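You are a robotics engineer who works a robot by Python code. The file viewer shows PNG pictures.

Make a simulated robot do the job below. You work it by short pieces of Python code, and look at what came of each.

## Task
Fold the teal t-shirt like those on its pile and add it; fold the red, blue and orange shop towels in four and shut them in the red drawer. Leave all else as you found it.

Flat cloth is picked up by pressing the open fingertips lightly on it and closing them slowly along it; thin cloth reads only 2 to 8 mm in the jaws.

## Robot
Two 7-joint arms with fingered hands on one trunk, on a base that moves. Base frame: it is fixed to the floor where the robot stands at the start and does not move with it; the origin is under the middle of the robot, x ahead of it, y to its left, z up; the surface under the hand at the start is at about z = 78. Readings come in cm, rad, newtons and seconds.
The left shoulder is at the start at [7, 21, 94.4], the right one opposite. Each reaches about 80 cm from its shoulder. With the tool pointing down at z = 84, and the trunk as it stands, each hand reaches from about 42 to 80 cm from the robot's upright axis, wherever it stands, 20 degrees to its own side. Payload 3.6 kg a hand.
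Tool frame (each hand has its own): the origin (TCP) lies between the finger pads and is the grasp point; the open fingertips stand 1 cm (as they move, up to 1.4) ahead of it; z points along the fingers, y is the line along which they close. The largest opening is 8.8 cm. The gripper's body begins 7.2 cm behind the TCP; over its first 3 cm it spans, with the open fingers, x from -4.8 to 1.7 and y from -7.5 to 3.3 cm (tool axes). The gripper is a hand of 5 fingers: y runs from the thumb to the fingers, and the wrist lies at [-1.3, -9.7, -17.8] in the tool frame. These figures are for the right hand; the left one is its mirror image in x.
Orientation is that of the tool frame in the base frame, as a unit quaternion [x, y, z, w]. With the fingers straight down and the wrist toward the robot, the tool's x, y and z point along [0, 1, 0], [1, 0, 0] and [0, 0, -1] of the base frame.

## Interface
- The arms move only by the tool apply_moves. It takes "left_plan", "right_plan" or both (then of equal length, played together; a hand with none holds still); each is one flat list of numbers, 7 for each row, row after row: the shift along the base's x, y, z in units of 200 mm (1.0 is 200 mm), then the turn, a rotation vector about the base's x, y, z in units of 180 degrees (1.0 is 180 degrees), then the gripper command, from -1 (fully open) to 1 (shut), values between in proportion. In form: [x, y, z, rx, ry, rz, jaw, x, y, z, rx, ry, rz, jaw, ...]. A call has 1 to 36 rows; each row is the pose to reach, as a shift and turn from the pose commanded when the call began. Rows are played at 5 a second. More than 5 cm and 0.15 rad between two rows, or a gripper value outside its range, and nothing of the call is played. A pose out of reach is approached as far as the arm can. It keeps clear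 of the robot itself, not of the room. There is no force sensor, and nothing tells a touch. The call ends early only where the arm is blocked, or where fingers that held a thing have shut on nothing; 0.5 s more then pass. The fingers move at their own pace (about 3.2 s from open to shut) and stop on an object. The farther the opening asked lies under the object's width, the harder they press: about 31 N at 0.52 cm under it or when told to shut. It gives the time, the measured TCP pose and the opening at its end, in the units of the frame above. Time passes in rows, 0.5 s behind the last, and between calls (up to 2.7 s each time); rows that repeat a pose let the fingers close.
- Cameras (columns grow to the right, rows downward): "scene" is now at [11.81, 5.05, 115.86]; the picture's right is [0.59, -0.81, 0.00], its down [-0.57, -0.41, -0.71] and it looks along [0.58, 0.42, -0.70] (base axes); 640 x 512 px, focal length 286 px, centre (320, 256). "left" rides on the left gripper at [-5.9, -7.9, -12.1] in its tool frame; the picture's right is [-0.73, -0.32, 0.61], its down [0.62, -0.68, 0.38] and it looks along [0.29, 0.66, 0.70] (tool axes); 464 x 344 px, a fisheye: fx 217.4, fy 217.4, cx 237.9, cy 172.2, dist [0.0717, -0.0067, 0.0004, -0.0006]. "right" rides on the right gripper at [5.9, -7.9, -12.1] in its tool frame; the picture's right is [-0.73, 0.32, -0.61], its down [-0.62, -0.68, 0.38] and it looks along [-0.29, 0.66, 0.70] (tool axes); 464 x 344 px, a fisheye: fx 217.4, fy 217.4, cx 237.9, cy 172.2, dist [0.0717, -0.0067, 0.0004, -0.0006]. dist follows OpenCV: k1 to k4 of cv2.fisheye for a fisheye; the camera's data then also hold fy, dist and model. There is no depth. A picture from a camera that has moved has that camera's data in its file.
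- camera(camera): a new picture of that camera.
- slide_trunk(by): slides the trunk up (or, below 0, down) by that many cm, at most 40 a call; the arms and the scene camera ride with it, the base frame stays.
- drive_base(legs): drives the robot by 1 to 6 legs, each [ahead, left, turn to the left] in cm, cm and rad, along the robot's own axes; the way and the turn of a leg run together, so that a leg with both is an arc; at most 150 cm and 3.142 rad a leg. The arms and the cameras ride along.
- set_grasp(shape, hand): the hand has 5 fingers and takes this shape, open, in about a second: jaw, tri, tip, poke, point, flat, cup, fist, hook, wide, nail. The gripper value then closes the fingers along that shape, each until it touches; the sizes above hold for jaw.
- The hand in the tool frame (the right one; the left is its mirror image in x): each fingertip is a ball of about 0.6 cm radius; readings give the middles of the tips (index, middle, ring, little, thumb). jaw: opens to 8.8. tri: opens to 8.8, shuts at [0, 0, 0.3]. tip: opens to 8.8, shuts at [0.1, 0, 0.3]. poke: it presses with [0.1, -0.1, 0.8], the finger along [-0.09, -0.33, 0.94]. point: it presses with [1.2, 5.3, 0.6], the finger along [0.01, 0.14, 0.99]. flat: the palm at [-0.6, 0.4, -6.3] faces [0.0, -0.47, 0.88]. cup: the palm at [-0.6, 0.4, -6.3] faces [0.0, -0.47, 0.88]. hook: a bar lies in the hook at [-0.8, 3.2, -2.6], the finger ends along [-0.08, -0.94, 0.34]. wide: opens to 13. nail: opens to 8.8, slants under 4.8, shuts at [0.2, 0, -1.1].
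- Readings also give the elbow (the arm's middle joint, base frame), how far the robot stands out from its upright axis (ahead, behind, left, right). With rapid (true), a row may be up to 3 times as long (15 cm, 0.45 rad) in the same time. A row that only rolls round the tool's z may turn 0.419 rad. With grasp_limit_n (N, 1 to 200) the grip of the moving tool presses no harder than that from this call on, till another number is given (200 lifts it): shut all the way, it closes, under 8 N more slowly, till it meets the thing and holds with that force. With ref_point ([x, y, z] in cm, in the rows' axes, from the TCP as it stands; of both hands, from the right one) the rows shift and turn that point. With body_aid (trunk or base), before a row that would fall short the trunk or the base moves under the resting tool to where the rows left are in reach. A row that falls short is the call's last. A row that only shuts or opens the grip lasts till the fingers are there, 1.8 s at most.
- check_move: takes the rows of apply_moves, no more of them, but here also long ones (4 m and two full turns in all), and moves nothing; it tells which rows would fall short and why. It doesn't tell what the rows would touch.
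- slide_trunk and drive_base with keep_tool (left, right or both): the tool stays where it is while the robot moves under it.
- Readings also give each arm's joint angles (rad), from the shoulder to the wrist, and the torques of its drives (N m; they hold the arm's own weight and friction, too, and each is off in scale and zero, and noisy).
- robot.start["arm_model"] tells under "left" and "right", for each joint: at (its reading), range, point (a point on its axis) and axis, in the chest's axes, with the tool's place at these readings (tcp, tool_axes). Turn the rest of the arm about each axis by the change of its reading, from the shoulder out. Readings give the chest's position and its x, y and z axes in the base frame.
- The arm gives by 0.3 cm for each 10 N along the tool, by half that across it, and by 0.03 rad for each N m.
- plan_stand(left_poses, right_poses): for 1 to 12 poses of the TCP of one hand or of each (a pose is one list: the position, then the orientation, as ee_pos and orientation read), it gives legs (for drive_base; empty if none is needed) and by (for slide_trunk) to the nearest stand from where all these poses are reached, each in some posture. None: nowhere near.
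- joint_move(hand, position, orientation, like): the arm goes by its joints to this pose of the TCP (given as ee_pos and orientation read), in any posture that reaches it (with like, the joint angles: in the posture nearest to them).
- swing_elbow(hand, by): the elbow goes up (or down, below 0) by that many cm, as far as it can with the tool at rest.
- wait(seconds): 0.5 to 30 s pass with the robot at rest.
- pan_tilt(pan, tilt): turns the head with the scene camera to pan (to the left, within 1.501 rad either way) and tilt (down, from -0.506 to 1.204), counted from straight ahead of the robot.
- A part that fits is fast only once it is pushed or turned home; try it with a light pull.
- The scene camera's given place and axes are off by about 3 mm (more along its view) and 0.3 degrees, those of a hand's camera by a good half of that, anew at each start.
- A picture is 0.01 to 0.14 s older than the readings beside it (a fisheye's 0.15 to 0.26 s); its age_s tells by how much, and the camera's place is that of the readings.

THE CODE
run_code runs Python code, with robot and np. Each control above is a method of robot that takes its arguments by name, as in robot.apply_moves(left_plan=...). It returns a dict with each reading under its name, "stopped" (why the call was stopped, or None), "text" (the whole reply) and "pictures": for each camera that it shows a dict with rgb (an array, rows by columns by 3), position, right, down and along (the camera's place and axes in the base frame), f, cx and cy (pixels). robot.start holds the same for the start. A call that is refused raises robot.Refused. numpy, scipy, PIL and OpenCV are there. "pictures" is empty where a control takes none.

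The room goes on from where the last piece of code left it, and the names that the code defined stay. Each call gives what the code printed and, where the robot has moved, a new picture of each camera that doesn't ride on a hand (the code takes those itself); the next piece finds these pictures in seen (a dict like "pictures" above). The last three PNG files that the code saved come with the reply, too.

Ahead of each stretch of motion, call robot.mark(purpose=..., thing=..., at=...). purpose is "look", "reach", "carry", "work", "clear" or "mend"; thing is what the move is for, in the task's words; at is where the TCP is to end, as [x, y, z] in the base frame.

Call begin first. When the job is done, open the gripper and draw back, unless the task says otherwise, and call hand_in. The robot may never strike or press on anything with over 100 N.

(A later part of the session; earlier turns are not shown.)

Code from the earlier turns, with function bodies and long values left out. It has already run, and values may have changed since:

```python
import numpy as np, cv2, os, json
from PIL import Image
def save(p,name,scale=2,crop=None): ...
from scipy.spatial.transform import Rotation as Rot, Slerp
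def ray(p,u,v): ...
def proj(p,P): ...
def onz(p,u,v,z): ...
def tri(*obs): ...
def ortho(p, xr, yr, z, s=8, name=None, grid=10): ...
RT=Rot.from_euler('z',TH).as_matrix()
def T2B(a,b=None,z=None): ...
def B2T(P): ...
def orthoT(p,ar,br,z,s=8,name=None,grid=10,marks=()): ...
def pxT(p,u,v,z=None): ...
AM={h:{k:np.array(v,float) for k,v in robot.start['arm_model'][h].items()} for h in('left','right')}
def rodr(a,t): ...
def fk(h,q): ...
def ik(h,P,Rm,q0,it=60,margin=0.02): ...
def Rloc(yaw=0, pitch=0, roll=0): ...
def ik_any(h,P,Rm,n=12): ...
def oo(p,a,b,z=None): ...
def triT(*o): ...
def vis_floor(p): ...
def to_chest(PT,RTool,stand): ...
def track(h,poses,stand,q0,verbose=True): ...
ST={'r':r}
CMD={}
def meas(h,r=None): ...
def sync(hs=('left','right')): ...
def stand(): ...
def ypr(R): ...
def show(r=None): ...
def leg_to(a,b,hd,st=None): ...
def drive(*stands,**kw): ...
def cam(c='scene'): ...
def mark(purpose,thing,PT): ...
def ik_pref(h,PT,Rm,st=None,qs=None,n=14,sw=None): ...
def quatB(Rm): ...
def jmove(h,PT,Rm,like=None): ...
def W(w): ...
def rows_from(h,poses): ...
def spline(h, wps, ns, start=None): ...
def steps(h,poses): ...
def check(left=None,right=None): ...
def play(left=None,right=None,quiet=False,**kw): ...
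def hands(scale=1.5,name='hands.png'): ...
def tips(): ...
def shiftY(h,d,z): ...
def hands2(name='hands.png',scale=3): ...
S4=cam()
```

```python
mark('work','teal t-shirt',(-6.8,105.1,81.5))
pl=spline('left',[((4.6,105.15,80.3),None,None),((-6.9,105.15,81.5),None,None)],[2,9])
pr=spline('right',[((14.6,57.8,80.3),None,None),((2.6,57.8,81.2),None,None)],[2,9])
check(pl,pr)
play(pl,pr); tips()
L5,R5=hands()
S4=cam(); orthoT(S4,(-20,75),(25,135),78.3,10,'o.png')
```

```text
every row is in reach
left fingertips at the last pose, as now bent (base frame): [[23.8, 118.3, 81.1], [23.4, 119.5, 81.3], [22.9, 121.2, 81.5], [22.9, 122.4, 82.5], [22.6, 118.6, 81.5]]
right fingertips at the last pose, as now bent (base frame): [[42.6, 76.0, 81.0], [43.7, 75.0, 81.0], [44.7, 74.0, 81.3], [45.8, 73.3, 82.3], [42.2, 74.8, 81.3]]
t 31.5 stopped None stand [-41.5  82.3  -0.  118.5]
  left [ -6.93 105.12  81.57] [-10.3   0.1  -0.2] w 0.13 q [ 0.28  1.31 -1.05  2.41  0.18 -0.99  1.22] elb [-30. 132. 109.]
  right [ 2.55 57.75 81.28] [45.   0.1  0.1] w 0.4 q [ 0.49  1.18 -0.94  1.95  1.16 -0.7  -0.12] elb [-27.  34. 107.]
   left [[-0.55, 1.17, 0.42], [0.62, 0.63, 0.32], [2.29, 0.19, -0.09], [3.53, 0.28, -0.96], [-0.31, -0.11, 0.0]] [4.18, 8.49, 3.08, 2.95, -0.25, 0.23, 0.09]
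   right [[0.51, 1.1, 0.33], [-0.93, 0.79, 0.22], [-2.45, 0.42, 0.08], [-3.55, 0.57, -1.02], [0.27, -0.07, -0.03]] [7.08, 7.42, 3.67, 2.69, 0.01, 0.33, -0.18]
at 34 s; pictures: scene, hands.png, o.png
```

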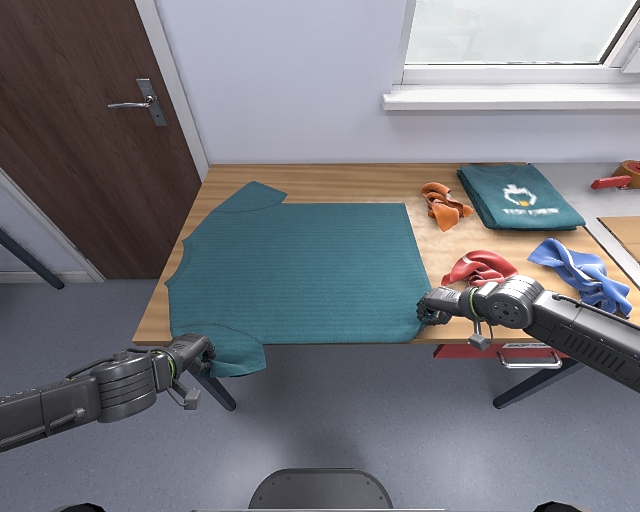

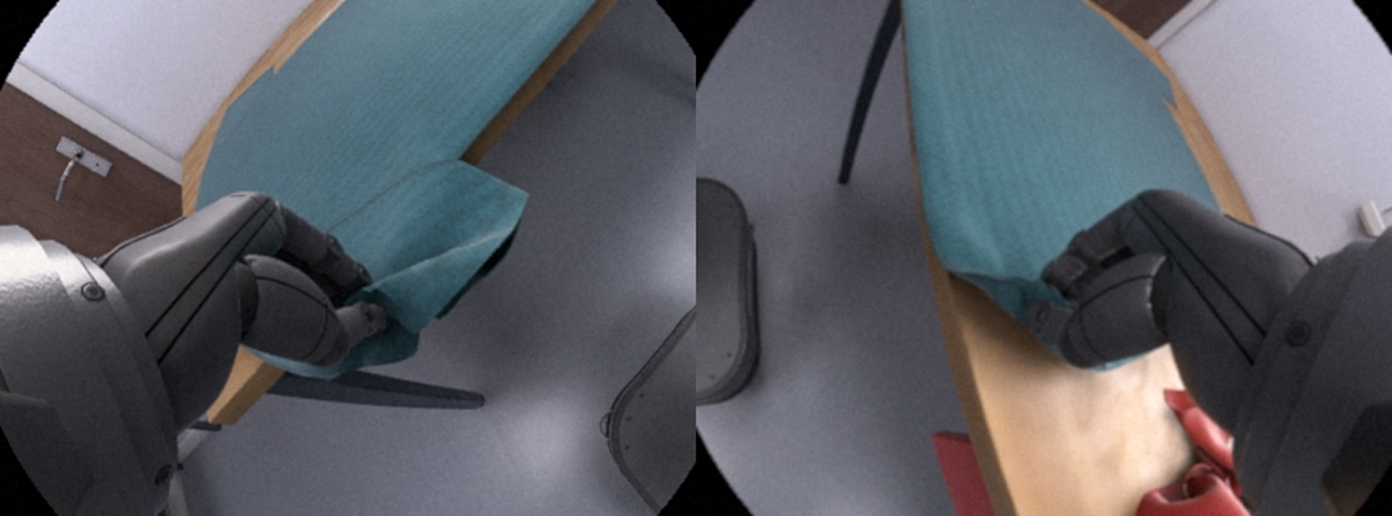

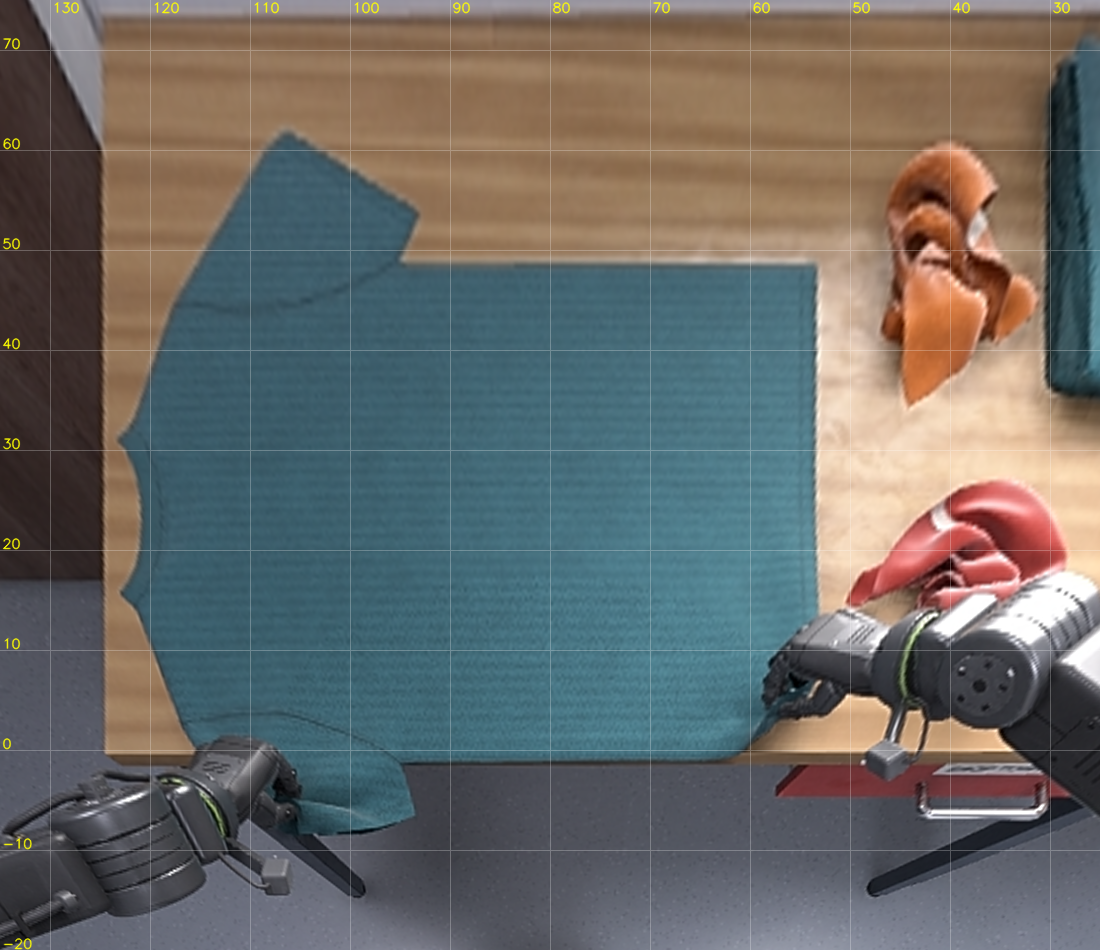

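```python
def Rb(deg): return Rot.from_euler('y',deg,degrees=True).as_matrix()
def Ra(deg): return Rot.from_euler('x',deg,degrees=True).as_matrix()
def Rz(deg): return Rot.from_euler('z',deg,degrees=True).as_matrix()
def qnow(h): return np.array(ST['r'][h+'_joint angles'])
for ang in (30,45,60,75):
    for h,P,R0 in(('left',(25,105.15,83),CMD['left'][1]),('left',(10,105.15,95),CMD['left'][1]),('right',(15.6,57.8,82),CMD['right'][1])):
        b=ik_pref(h,P,Rb(ang)@R0,n=10)
        print(ang,h,P,[(round(float(c),1),q.round(2).tolist(),pts[3].round(0).tolist()) for c,q,pts in b[:1]])
```

```text
30 left (25, 105.15, 83) []
30 left (10, 105.15, 95) [(3.1, [1.48, 0.89, -1.55, 1.6, 1.52, -1.36, 0.57], [28.0, 43.0, -2.0])]
30 right (15.6, 57.8, 82) [(2.1, [1.15, 0.53, -1.3, 0.72, 1.75, -1.32, -0.6], [33.0, -34.0, -11.0])]
45 left (25, 105.15, 83) []
45 left (10, 105.15, 95) [(4.3, [1.7, 0.7, -1.94, 1.31, 1.92, -1.39, 0.39], [32.0, 39.0, 2.0])]
45 right (15.6, 57.8, 82) []
60 left (25, 105.15, 83) []
60 left (10, 105.15, 95) []
60 right (15.6, 57.8, 82) []
75 left (25, 105.15, 83) []
75 left (10, 105.15, 95) []
75 right (15.6, 57.8, 82) []
at 34 s; pictures: none, as the robot has not moved
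```

```python
mark('work','teal t-shirt',(25,105.1,82))
RL0,RR0=CMD['left'][1],CMD['right'][1]
def arc(a0,z0,r,b,phi): 
    p=np.radians(phi); return np.array([a0-r*np.cos(p),b,z0+r*np.sin(p)])
phis=np.linspace(20,115,12)
pl=[(arc(9.2,79.3,16.0,105.15,p),Rb(25*min(1,(i+1)/10))@RL0,1.0) for i,p in enumerate(phis)]
pr=[(arc(9.2,79.6,6.9,57.8,p),Rb(30*(i+1)/12)@RR0,1.0) for i,p in enumerate(phis)]
c=check(pl,pr)
if 'every row is in reach' in c['text']:
    play(pl,pr); tips()
    L5,R5=hands()
    S4=cam(); save(S4,'a.png',3,(120,150,520,380))
```

```text
every row is in reach
left fingertips at the last pose, as now bent (base frame): [[46.0, 123.3, 93.1], [45.5, 124.5, 93.3], [45.1, 126.2, 93.6], [45.6, 127.5, 94.4], [45.0, 123.6, 93.9]]
right fingertips at the last pose, as now bent (base frame): [[51.7, 78.0, 85.4], [52.6, 77.0, 85.1], [53.7, 75.8, 84.9], [55.2, 75.4, 85.4], [51.6, 76.9, 86.1]]
t 38.0 stopped None stand [-41.5  82.3  -0.  118.5]
  left [ 15.92 105.16  93.86] [-11.1 -24.7  -4.5] w 0.11 q [ 1.42  0.77 -1.48  1.39  1.44 -1.32  0.47] elb [-11. 123. 115.]
  right [12.06 57.77 85.95] [ 49.2 -20.7  22.3] w 0.34 q [ 1.07  0.73 -1.14  1.16  1.64 -1.38 -0.37] elb [-13.  42. 108.]
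   left [[-0.55, 1.17, 0.42], [0.8, 0.6, 0.34], [2.29, 0.18, -0.01], [3.53, 0.28, -0.96], [-0.31, -0.11, 0.0]] [13.59, 1.58, 5.21, 0.51, -0.01, 0.25, 0.09]
   right [[0.51, 1.1, 0.33], [-0.99, 0.83, 0.34], [-2.45, 0.42, 0.08], [-3.55, 0.57, -1.02], [0.27, -0.07, -0.03]] [13.41, 2.84, 3.68, 2.13, 0.19, -0.09, -0.14]
at 39 s; pictures: scene, hands.png, a.png
```

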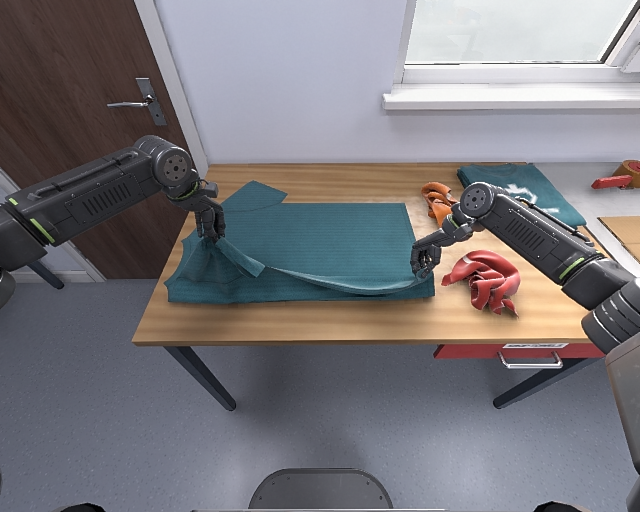

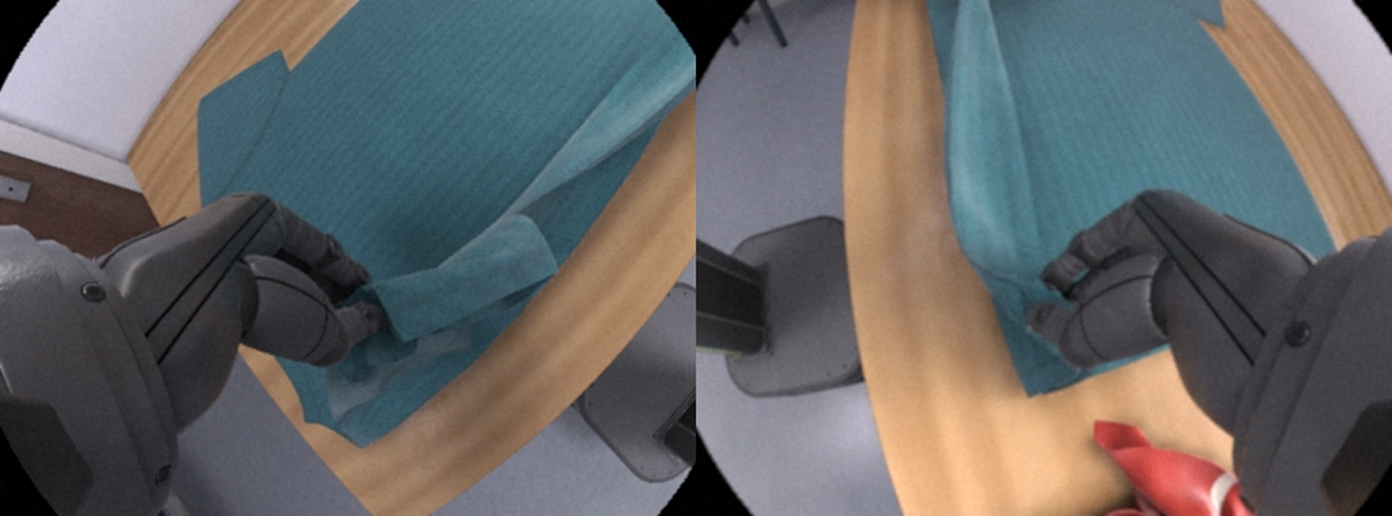

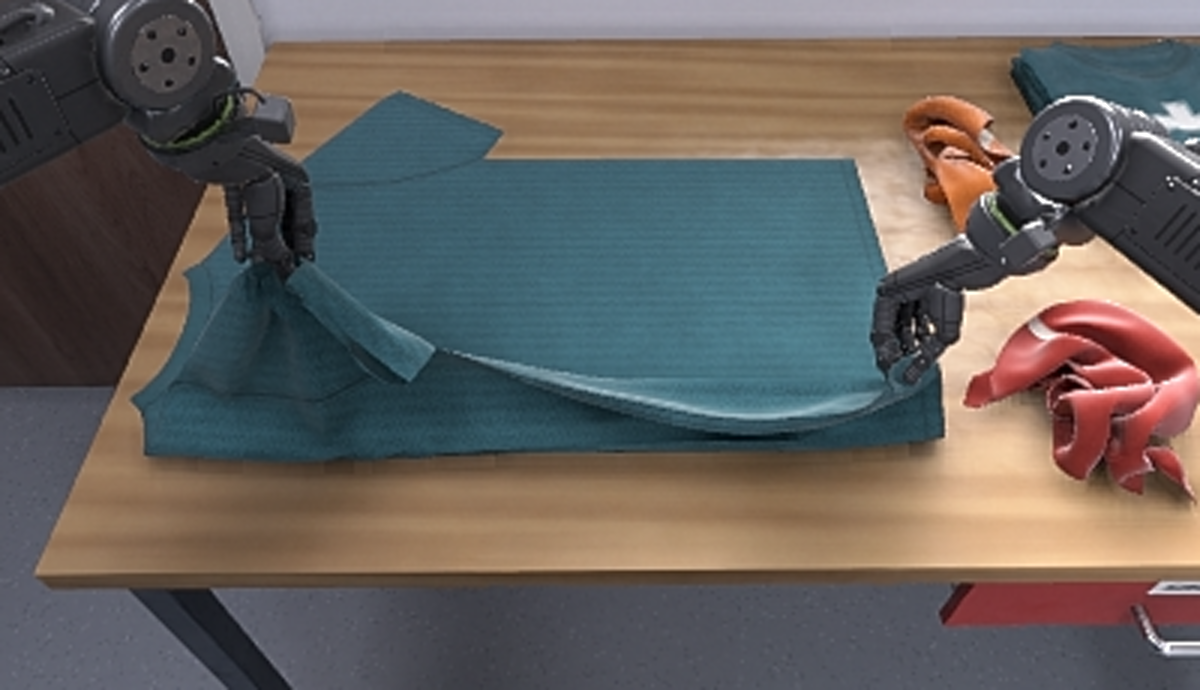

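```python
orthoT(S4,(-5,70),(35,130),78.6,11,'o.png')
for st in [(-30,83,0,118.5),(-22,84,0,118.5),(-19,84,0,118.5),(-22,84,0,128)]:
  for ang in (45,60,75,90):
    o=[]
    for h,P,R0 in(('left',(25,105.15,84),RL0),('right',(16.5,57.8,83),RR0)):
        Pc,Rc=to_chest(P,Rb(ang)@R0,st)
        b=ik_pref(h,P,Rb(ang)@R0,st=st,n=8)
        o.append([(q.round(1).tolist(),pts[3].round(0).tolist()) for c,q,pts in b[:1]])
    print(st,ang,o)
for u,v in((47,180),(45,233),(0,160),(0,232)):
    print([ (B2T(onz(R5,u,v,z))-[-41.5,82.3,0]).round(0).tolist() for z in (25,30,45)])
```

```text
(-30, 83, 0, 118.5) 45 [[([1.3, 0.5, -1.6, 0.9, 1.7, -1.4, 0.2], [34.0, 33.0, -7.0])], [([1.1, 0.8, -1.5, 1.2, 1.9, -1.4, -0.3], [28.0, -41.0, -10.0])]]
(-30, 83, 0, 118.5) 60 [[], []]
(-30, 83, 0, 118.5) 75 [[], []]
(-30, 83, 0, 118.5) 90 [[], []]
(-22, 84, 0, 118.5) 45 [[([1.4, 0.8, -1.8, 1.4, 1.7, -1.3, 0.5], [31.0, 40.0, -5.0])], [([1.1, 1.1, -1.6, 1.6, 1.9, -1.2, -0.2], [23.0, -46.0, -8.0])]]
(-22, 84, 0, 118.5) 60 [[([1.5, 0.6, -2.0, 1.1, 2.0, -1.4, 0.3], [34.0, 35.0, -4.0])], [([1.3, 0.9, -1.9, 1.3, 2.2, -1.4, -0.3], [28.0, -43.0, -7.0])]]
(-22, 84, 0, 118.5) 75 [[], []]
(-22, 84, 0, 118.5) 90 [[], []]
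(-19, 84, 0, 118.5) 45 [[([1.3, 0.8, -1.7, 1.6, 1.6, -1.3, 0.6], [28.0, 42.0, -6.0])], [([0.8, 1.1, -1.2, 1.7, 1.7, -1.3, -0.1], [19.0, -47.0, -10.0])]]
(-19, 84, 0, 118.5) 60 [[([1.4, 0.7, -1.9, 1.3, 1.9, -1.4, 0.4], [32.0, 38.0, -5.0])], [([1.2, 1.0, -1.7, 1.5, 2.0, -1.4, -0.2], [25.0, -45.0, -8.0])]]
(-19, 84, 0, 118.5) 75 [[], [([1.5, 0.7, -2.5, 1.2, 2.7, -1.4, -0.5], [32.0, -39.0, -4.0])]]
(-19, 84, 0, 118.5) 90 [[], []]
(-22, 84, 0, 128) 45 [[([1.0, 0.6, -1.4, 1.2, 1.4, -1.3, 0.4], [29.0, 37.0, -14.0])], [([0.9, 0.9, -1.6, 1.3, 1.9, -1.1, -0.4], [24.0, -43.0, -12.0])]]
(-22, 84, 0, 128) 60 [[([1.1, 0.4, -1.8, 0.8, 1.8, -1.4, 0.2], [33.0, 31.0, -12.0])], [([1.0, 0.7, -1.6, 1.0, 2.0, -1.4, -0.4], [28.0, -39.0, -14.0])]]
(-22, 84, 0, 128) 75 [[], []]
(-22, 84, 0, 128) 90 [[], []]
[[-5.0, 10.0, 25.0], [-2.0, 8.0, 30.0], [10.0, 1.0, 45.0]]
[[-8.0, -10.0, 25.0], [-4.0, -11.0, 30.0], [8.0, -14.0, 45.0]]
[[-34.0, 27.0, 25.0], [-29.0, 23.0, 30.0], [-12.0, 13.0, 45.0]]
[[-33.0, -6.0, 25.0], [-28.0, -7.0, 30.0], [-11.0, -11.0, 45.0]]
at 39 s; pictures: o.png
```

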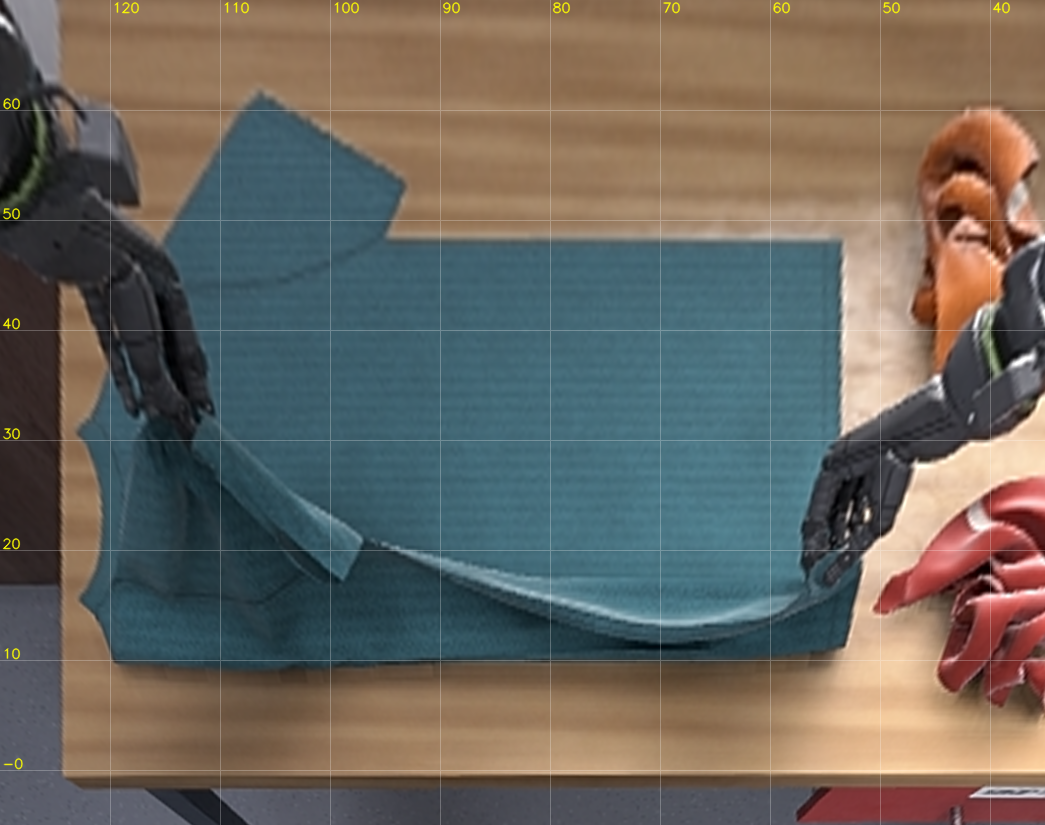

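```python
keepL,keepR=CMD['left'],CMD['right']
r=drive((-20.5,83.5,0),keep_tool='both')
L5,R5=hands()
```

```text
t 43.8 stopped None stand [-2.070e+01  8.330e+01 -1.000e-01  1.184e+02]
  left [ 16.28 105.08  93.82] [-11.1 -24.6  -4.5] w 0.11 q [ 1.36  1.24 -1.5   2.33  1.29 -1.33  0.96] elb [ -1. 132. 116.]
  right [12.32 57.67 85.92] [ 49.  -20.7  22.2] w 0.34 q [ 0.72  1.35 -1.12  2.1   1.61 -1.08 -0.06] elb [ -7.  33. 112.]
at 44 s; pictures: scene, hands.png
```

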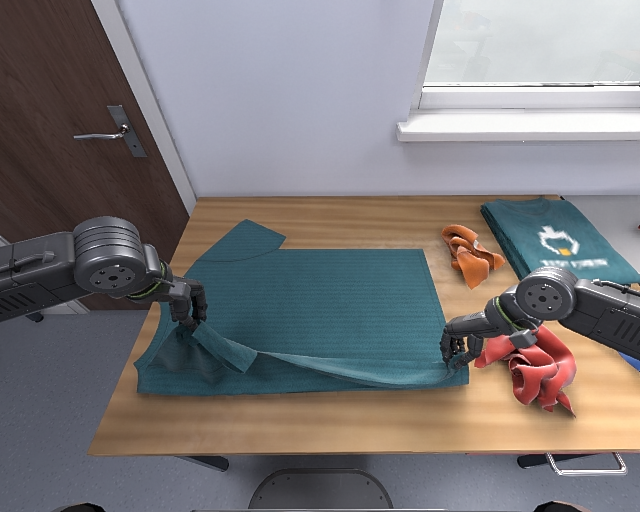

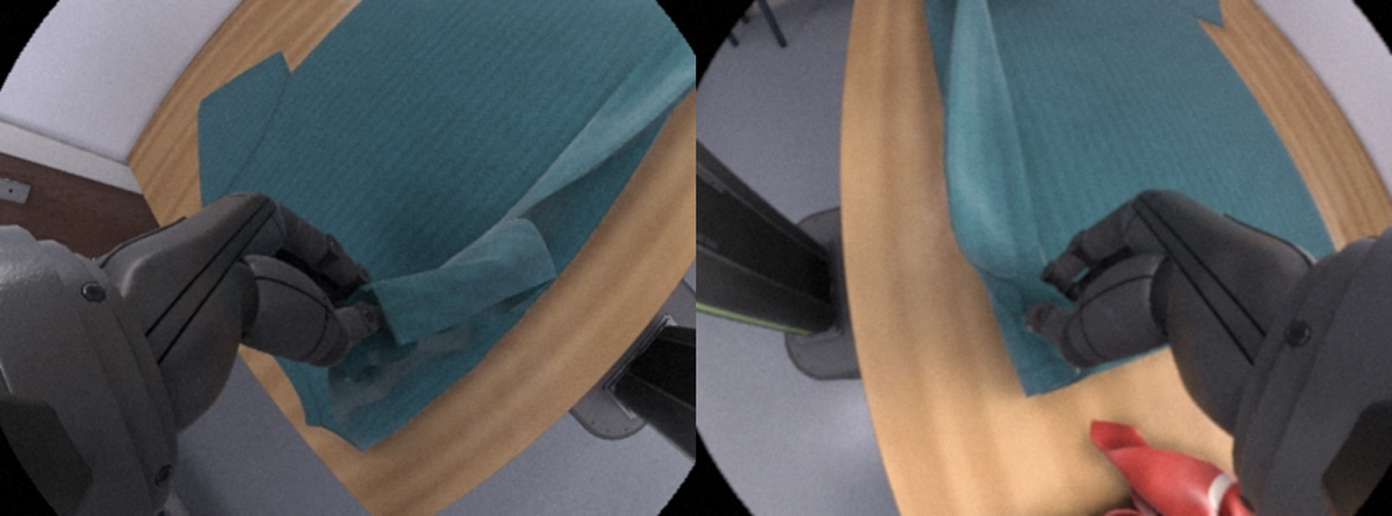

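```python
pl=spline('left',[((21.5,105.3,89.0),Rb(42)@RL0,None),((24.3,105.4,82.8),Rb(54)@RL0,None)],[5,5])
pr=spline('right',[((14.3,57.3,84.6),Rb(45)@RR0,None),((15.6,57.0,82.8),Rb(57)@RR0,None)],[5,5])
c=check(pl,pr)
if 'every row is in reach' in c['text']:
    play(pl,pr); tips()
    L5,R5=hands()
    S4=cam(); orthoT(S4,(-5,70),(35,130),78.6,11,'o.png')
```

```text
every row is in reach
left fingertips at the last pose, as now bent (base frame): [[53.6, 125.3, 81.8], [53.3, 126.6, 82.1], [53.0, 128.3, 82.4], [53.7, 129.6, 82.6], [53.2, 125.7, 82.9]]
right fingertips at the last pose, as now bent (base frame): [[55.0, 78.0, 82.2], [55.8, 76.9, 81.6], [56.6, 75.7, 81.1], [58.2, 75.3, 80.9], [55.2, 76.9, 83.0]]
t 46.5 stopped None stand [-2.070e+01  8.330e+01 -1.000e-01  1.183e+02]
  left [ 24.29 105.37  82.8 ] [-17.2 -52.7 -14.1] w 0.1 q [ 1.45  0.73 -1.96  1.4   1.85 -1.27  0.46] elb [ 11. 123. 114.]
  right [15.6  56.98 82.8 ] [ 61.1 -36.4  47.3] w 0.34 q [ 1.06  1.02 -1.51  1.53  1.95 -1.4  -0.19] elb [  3.  38. 109.]
   left [[-0.56, 0.98, 0.42], [0.79, 0.56, 0.05], [2.29, 0.18, -0.01], [3.53, 0.28, -0.96], [-0.31, -0.11, 0.0]] [12.81, 0.49, 4.42, -0.05, 0.22, -0.03, 0.06]
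   right [[0.51, 1.1, 0.33], [-0.89, 0.78, 0.41], [-2.45, 0.42, 0.08], [-3.62, 0.34, -0.95], [0.22, 0.06, -0.05]] [10.46, 3.65, 3.69, 1.22, 0.34, -0.38, -0.18]
at 47 s; pictures: scene, hands.png, o.png
```

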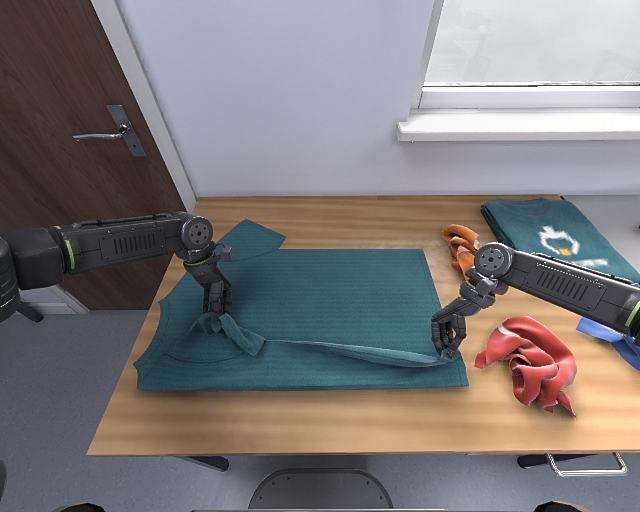

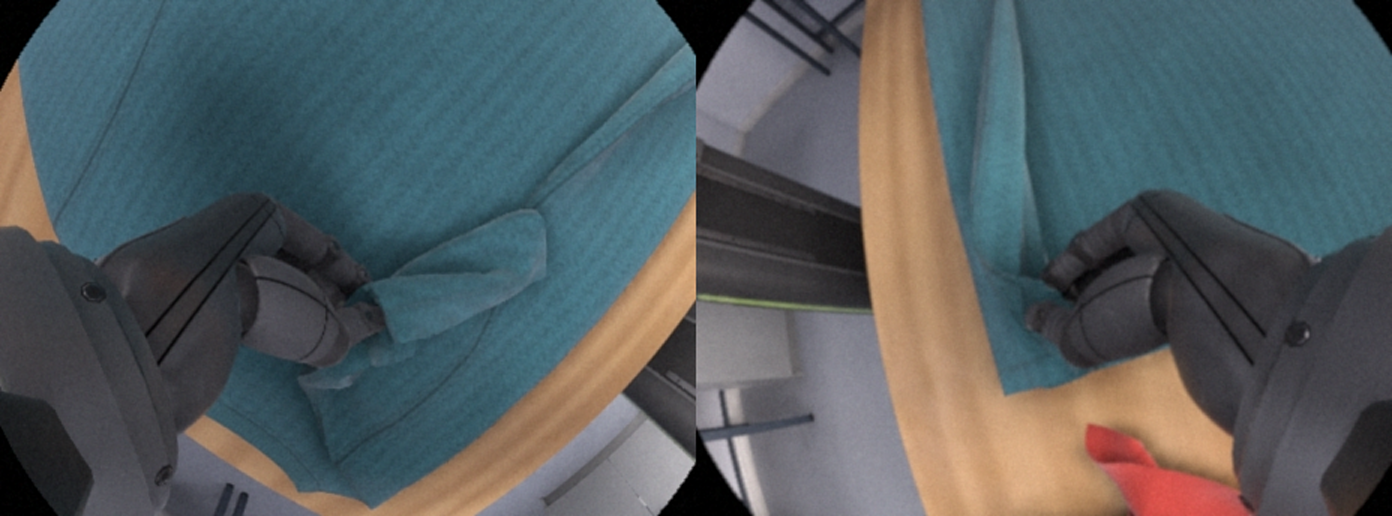

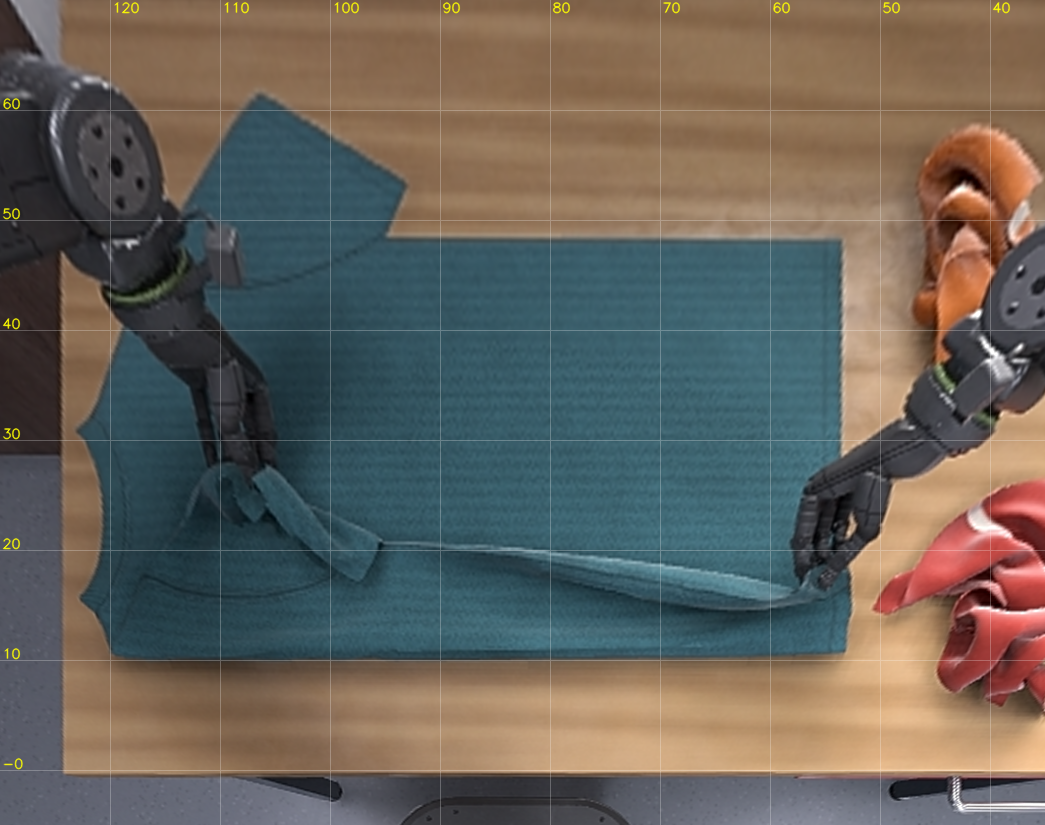

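```python
mark('clear','teal t-shirt',(33,105.4,86))
pl=spline('left',[((24.3,105.4,82.8),Rb(50)@RL0,W(2.2)),((25.5,105.4,82.6),Rb(35)@RL0,W(4.0)),((33,105.4,83.0),Rb(10)@RL0,W(5.4))],[4,4,5])
pr=spline('right',[((15.6,57.0,82.8),Rb(53)@RR0,W(2.2)),((17,57.0,82.6),Rb(36)@RR0,W(4.0)),((25,57.0,83.0),Rb(10)@RR0,W(5.4))],[4,4,5])
play(pl,pr)
L5,R5=hands()
S4=cam(); orthoT(S4,(-5,70),(35,130),78.6,11,'o.png')
```

```text
t 50.0 stopped None stand [-2.070e+01  8.330e+01 -1.000e-01  1.188e+02]
  left [ 32.93 105.39  83.02] [-10.5 -10.   -1.8] w 5.32 q [ 1.47  0.89 -1.97  1.72  1.02 -0.76  0.95] elb [  8. 126. 116.]
  right [24.97 57.01 82.97] [45.5 -7.2  7.3] w 5.65 q [ 1.12  1.19 -1.57  1.81  1.55 -0.72 -0.23] elb [ -1.  35. 113.]
at 50 s; pictures: scene, hands.png, o.png
```

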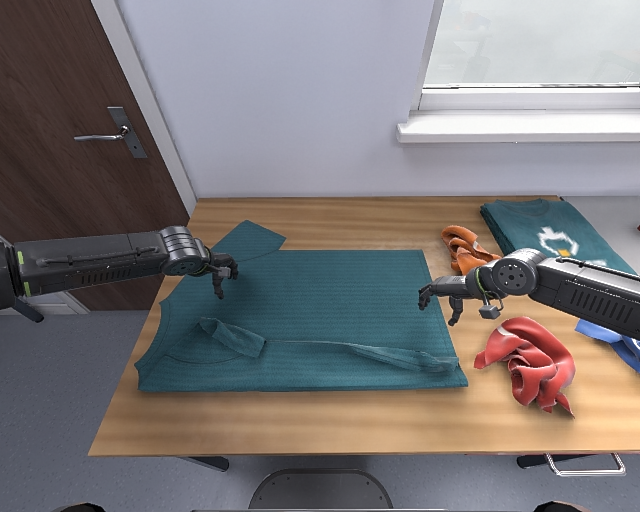

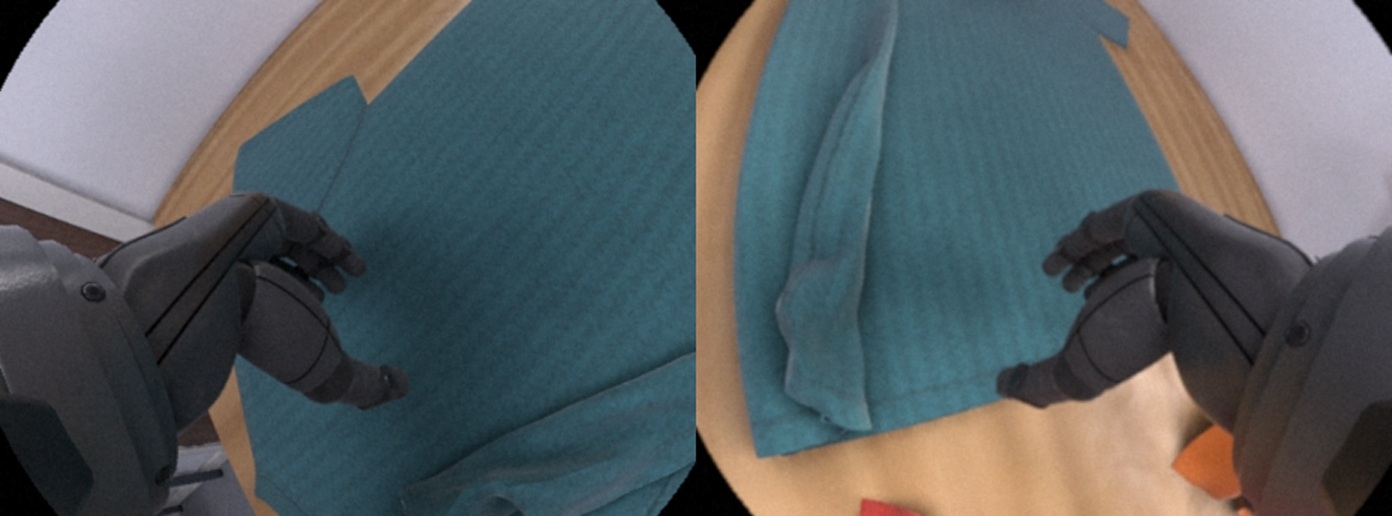

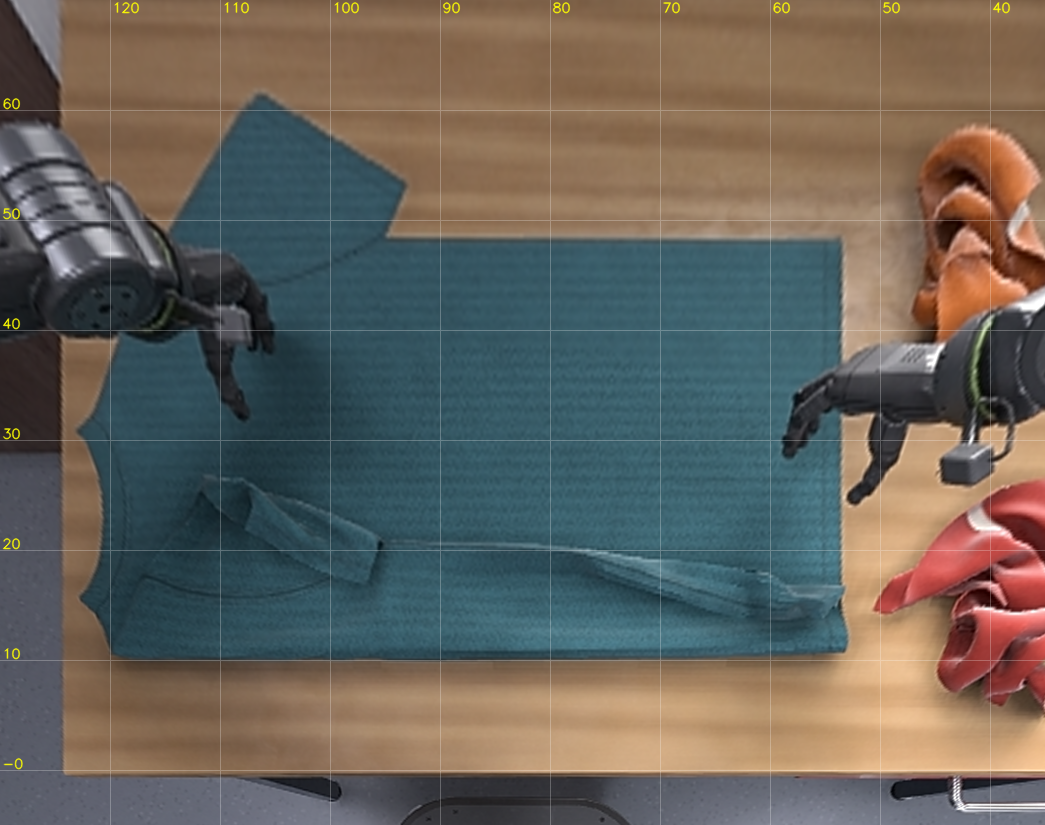

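```python
def pair(pa,pb,ar,br,z,s=24,name='o.png',grid=5):
    orthoT(pa,ar,br,z,s,'_1.png',grid); orthoT(pb,ar,br,z,s,'_2.png',grid)
    a=np.array(Image.open('_1.png'));b=np.array(Image.open('_2.png')); os.remove('_1.png');os.remove('_2.png')
    im=np.vstack([a,b]) if a.shape[1]>=a.shape[0]*1.2 else np.hstack([a,b])
    Image.fromarray(im).save(name)
pair(S4,R5,(7,26),(48,84),78.8,26)
save(R5,'a.png',4,(0,0,230,344))
```

```text
at 50 s; pictures: o.png, a.png
```

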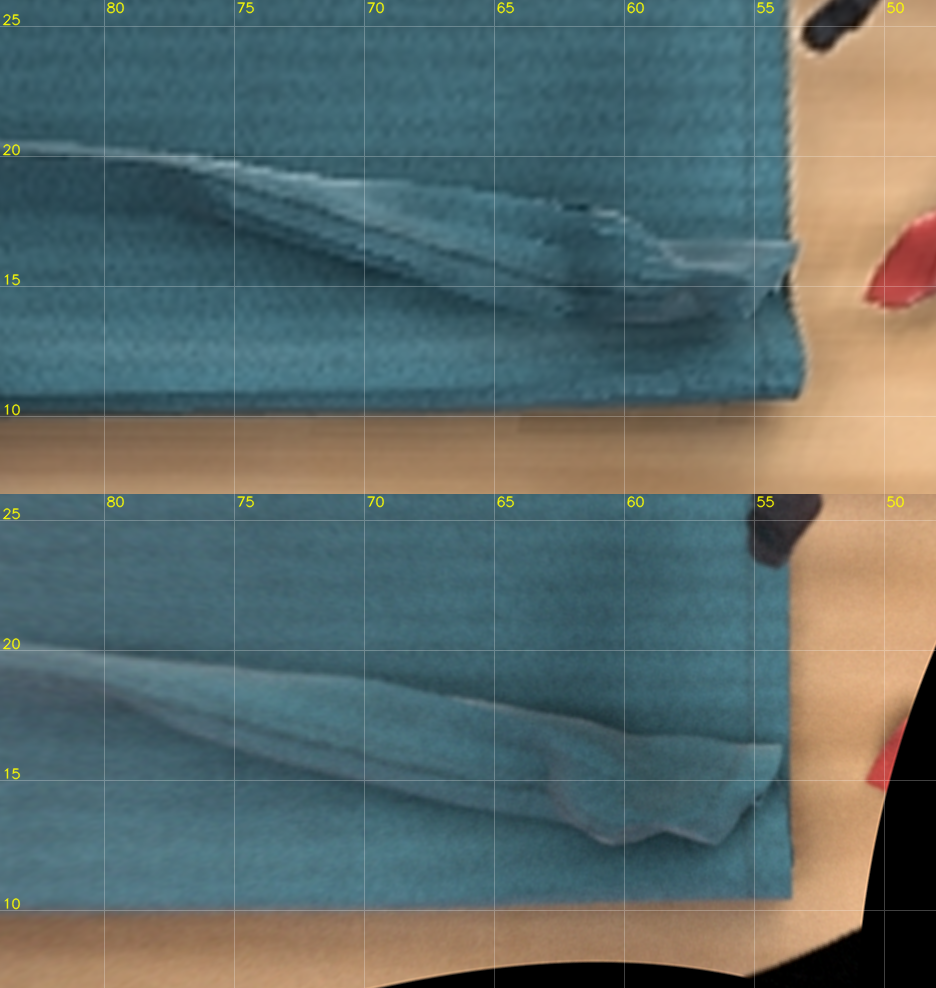

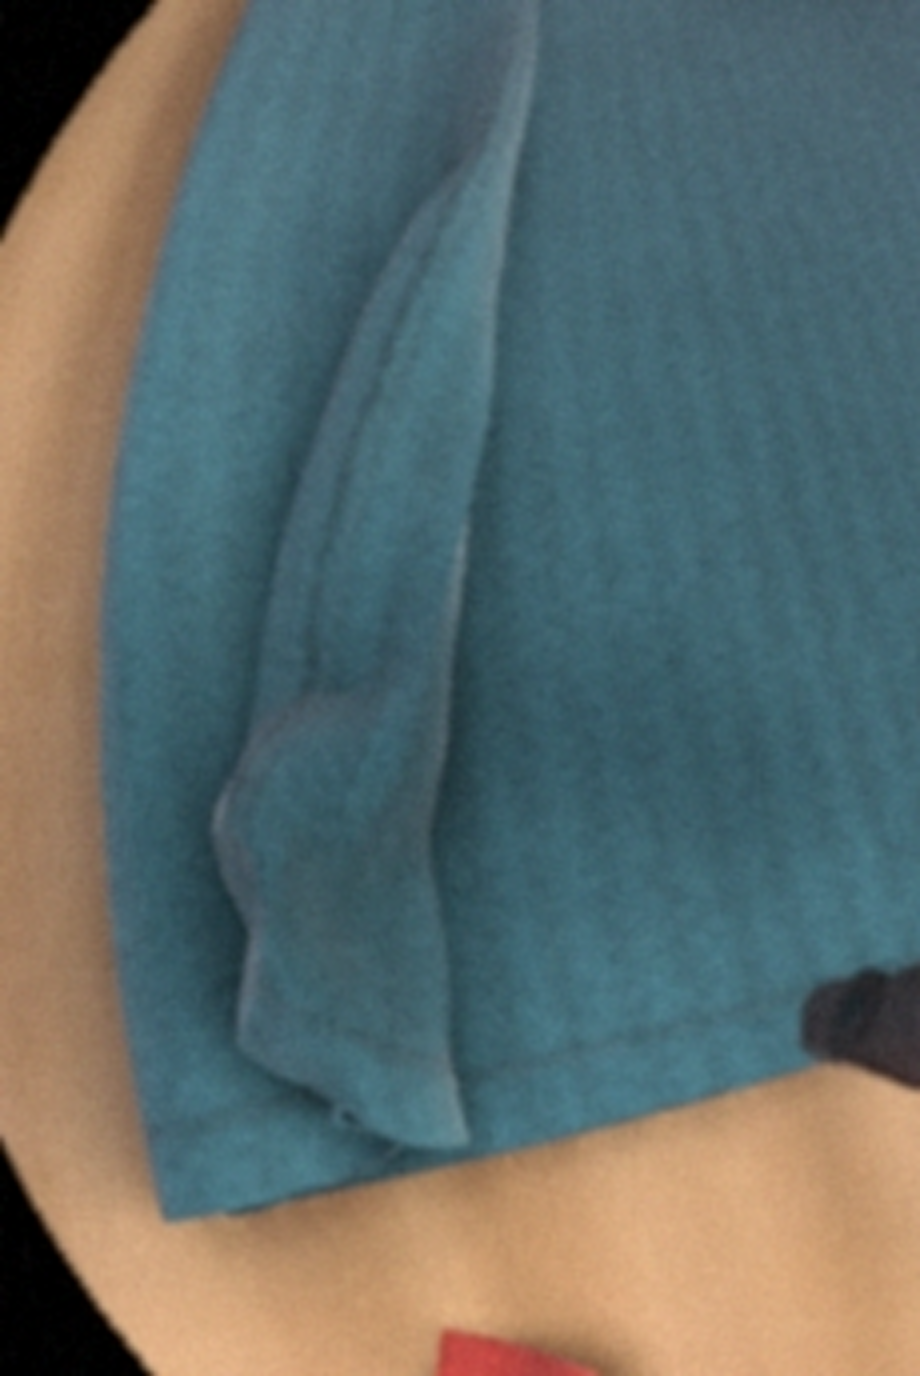

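```python
def handcam(h,PT,RTool):
    s=1 if h=='right' else -1; Rm=RT@RTool
    p=dict(R5); p['position']=T2B(PT)+Rm@np.array([5.9*s,-7.9,-12.1])
    p['right']=Rm@np.array([-0.727,0.324*s,-0.606*s]); p['down']=Rm@np.array([-0.623*s,-0.683,0.381]); p['along']=Rm@np.array([-0.291*s,0.655,0.697]); return p
pc=handcam('right',(15.6,56.98,82.8),Rb(57)@RR0)
for u,v in((0,143),(80,172),(160,203),(0,303),(165,313)):
    d=RT.T@ray(pc,u/1.5,v/1.5); c=B2T(pc['position'])
    print([ (c+d*((83.3+db-c[1])/d[1])-[-20.7,83.3,0]).round(0).tolist() for db in (-10,-6,0,6,10)])
for st in [(-12,83,0,118.5),(-12,83,0,112),(-10,83,0,112),(-12,85,-8,112)]:
    print(st)
    for h,P,Rm in(('left',(58,106.4,79),Rloc(-90)),('left',(58,106.4,79),Rloc(-60)),('left',(58,106.4,79),Ra(0)@Rb(-15)@Rloc(-90)),('right',(47,57,79),Rloc(90)),('left',(17,106.4,83),Rb(-50)@Rloc(-90)),('right',(27,57,82),Rb(-50)@Rloc(90))):
        b=ik_pref(h,P,Rm,st=st,n=6)
        print('  ',h,P,ypr(Rm),[(q.round(1).tolist(),pts[3].round(0).tolist()) for c,q,pts in b[:1]])
```

```text
[[19.0, -10.0, 93.0], [14.0, -6.0, 92.0], [6.0, 0.0, 90.0], [-2.0, 6.0, 89.0], [-7.0, 10.0, 88.0]]
[[19.0, -10.0, 86.0], [14.0, -6.0, 84.0], [7.0, 0.0, 80.0], [-1.0, 6.0, 76.0], [-6.0, 10.0, 73.0]]
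[[19.0, -10.0, 77.0], [14.0, -6.0, 73.0], [7.0, 0.0, 66.0], [-0.0, 6.0, 59.0], [-5.0, 10.0, 55.0]]
[[-18.0, -10.0, 82.0], [-32.0, -6.0, 78.0], [-52.0, 0.0, 73.0], [-72.0, 6.0, 67.0], [-85.0, 10.0, 64.0]]
[[-16.0, -10.0, 47.0], [-29.0, -6.0, 35.0], [-49.0, 0.0, 18.0], [-68.0, 6.0, 1.0], [-81.0, 10.0, -10.0]]
(-12, 83, 0, 118.5)
   left (58, 106.4, 79) [-90.  -0.   0.] []
   left (58, 106.4, 79) [-60.  -0.   0.] []
   left (58, 106.4, 79) [-90.  -0.  15.] []
   right (47, 57, 79) [90. -0.  0.] [([1.1, 0.5, -1.4, 0.5, 2.1, -1.3, -1.8], [33.0, -33.0, -11.0])]
   left (17, 106.4, 83) [-90.   0.  50.] [([0.1, 1.6, -1.3, 2.4, -1.4, -0.4, 1.1], [8.0, 52.0, -2.0])]
   right (27, 57, 82) [ 90.   0. -50.] [([-0.2, 1.4, -0.6, 2.1, -0.3, -0.0, 0.1], [8.0, -51.0, -8.0])]
(-12, 83, 0, 112)
   left (58, 106.4, 79) [-90.  -0.   0.] []
   left (58, 106.4, 79) [-60.  -0.   0.] []
   left (58, 106.4, 79) [-90.  -0.  15.] []
   right (47, 57, 79) [90. -0.  0.] [([1.2, 0.6, -1.3, 0.8, 1.9, -1.4, -1.6], [32.0, -37.0, -10.0])]
   left (17, 106.4, 83) [-90.   0.  50.] []
   right (27, 57, 82) [ 90.   0. -50.] [([0.6, 1.6, -1.3, 2.3, -0.7, -0.1, 0.7], [8.0, -52.0, -1.0])]
(-10, 83, 0, 112)
   left (58, 106.4, 79) [-90.  -0.   0.] []
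   left (58, 106.4, 79) [-60.  -0.   0.] []
   left (58, 106.4, 79) [-90.  -0.  15.] []
   right (47, 57, 79) [90. -0.  0.] [([1.4, 0.7, -1.7, 1.0, 2.3, -1.2, -1.6], [31.0, -40.0, -6.0])]
   left (17, 106.4, 83) [-90.   0.  50.] []
   right (27, 57, 82) [ 90.   0. -50.] [([0.6, 1.7, -1.4, 2.3, -1.1, -0.1, 1.0], [7.0, -52.0, -0.0])]
(-12, 85, -8, 112)
   left (58, 106.4, 79) [-90.  -0.   0.] []
   left (58, 106.4, 79) [-60.  -0.   0.] [([1.2, 0.5, -1.2, 0.5, 1.9, -1.1, -1.2], [33.0, 34.0, -9.0])]
   left (58, 106.4, 79) [-90.  -0.  15.] [([1.3, 0.4, -1.5, 0.2, 2.2, -1.2, -2.0], [35.0, 31.0, -8.0])]
   right (47, 57, 79) [90. -0.  0.] []
   left (17, 106.4, 83) [-90.   0.  50.] []
   right (27, 57, 82) [ 90.   0. -50.] [([0.6, 1.4, -1.2, 2.2, -1.5, 0.2, 1.5], [12.0, -51.0, -5.0])]
at 50 s; pictures: none, as the robot has not moved
```

```python
def margin(h,q):
    lo,hi=AM[h]['range'].T; return float(np.minimum(q-lo,hi-q).min())
def evalstand(st,Ls,Rs,n=4):
    out=[]
    for h,ps in(('left',Ls),('right',Rs)):
        for P,Rm in ps:
            b=ik_pref(h,P,Rm,st=st,n=n)
            out.append(round(max([margin(h,x[1]) for x in b]),2) if b else None)
    return out
Ls=[((59,106.4,79),Rloc(0)),((59,106.4,85),Rloc(0)),((39,106.4,97),Rloc(0,45)),((21,106.4,83),Rloc(0,42))]
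Rs=[((47,56.5,79),Rloc(80)),((47,56.5,84),Rloc(80)),((39,58,87),Rb(-35)@Rloc(80)),((31,58,82.5),Rb(-45)@Rloc(80))]
for st in [(-12,82,-5,118.8),(-12,82,-5,115),(-12,80,-7,118.8),(-11,81,-6,118.8),(-13,80,-8,115)]:
    print(st,evalstand(st,Ls,Rs))
```

```text
(-12, 82, -5, 118.8) [0.64, 0.45, 0.17, 0.23, 0.26, 0.25, 0.69, 0.5]
(-12, 82, -5, 115) [0.51, 0.36, 0.09, 0.09, 0.19, 0.17, 0.63, 0.4]
(-12, 80, -7, 118.8) [0.63, 0.5, 0.17, 0.24, 0.23, 0.3, 0.7, 0.49]
(-11, 81, -6, 118.8) [0.71, 0.5, 0.14, 0.23, 0.2, 0.33, 0.66, 0.46]
(-13, 80, -8, 115) [0.69, 0.4, 0.12, 0.11, 0.15, 0.25, 0.69, 0.43]
at 50 s; pictures: none, as the robot has not moved
```

```python
def rel(PT,Rm,st_new,st_now=None):
    # the pose now that will be (PT,Rm) once the base has gone to st_new
    st_now=st_now or stand(); Rn=Rz(st_new[2]); Ro=Rz(st_now[2])
    d=Rn.T@(np.array(PT,float)-[st_new[0],st_new[1],0])
    return Ro@d+[st_now[0],st_now[1],0], Ro@Rn.T@Rm
new=(-13,80.5,-7)
mark('reach','teal t-shirt',(58.8,106.4,85))
a=rel((58.5,106.4,85),Rloc(0),new); b=rel((47,56.8,85),Rloc(80),new)
pl=spline('left',[(a[0],a[1],W(4.6))],[8]); pr=spline('right',[(b[0],b[1],W(4.6))],[8])
c=check(pl,pr)
if 'every row is in reach' in c['text']:
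    play(pl,pr); drive(new)
    L5,R5=hands()
    S4=cam(); orthoT(S4,(-5,70),(35,130),78.4,11,'o.png')
```

```text
every row is in reach
left fingertips at the last pose, as now bent (base frame): [[76.1, 143.5, 84.7], [75.5, 145.0, 84.7], [75.1, 146.3, 85.0], [74.8, 147.6, 86.0], [69.6, 141.9, 84.7]]
right fingertips at the last pose, as now bent (base frame): [[77.5, 95.6, 84.6], [79.0, 95.9, 84.6], [80.3, 96.1, 85.0], [81.5, 96.5, 86.0], [79.2, 89.1, 84.7]]
t 52.4 stopped None stand [-2.070e+01  8.330e+01 -1.000e-01  1.185e+02]
  left [ 47.07 117.73  85.03] [ 6.8 -0.1 -0.1] w 4.58 q [ 1.44  0.76 -1.91  1.08  1.24 -0.6   0.74] elb [ 11. 123. 114.]
  right [41.73 67.05 84.98] [87.   0.1  0.3] w 4.57 q [ 1.23  0.42 -1.37  0.71  1.98 -1.22 -1.43] elb [ 14.  52. 109.]
t 54.3 stopped None stand [-13.1  80.4  -7.6 118.5]
  left [ 58.4  106.37  85.03] [-0.2 -0.1 -0.1] w 4.63 q [ 1.44  0.76 -1.91  1.07  1.24 -0.6   0.74] elb [ 23. 116. 114.]
  right [46.9  56.74 84.99] [80.   0.1 -0.2] w 4.56 q [ 1.23  0.43 -1.37  0.73  1.98 -1.21 -1.42] elb [ 18.  45. 109.]
at 54 s; pictures: scene, hands.png, o.png
```

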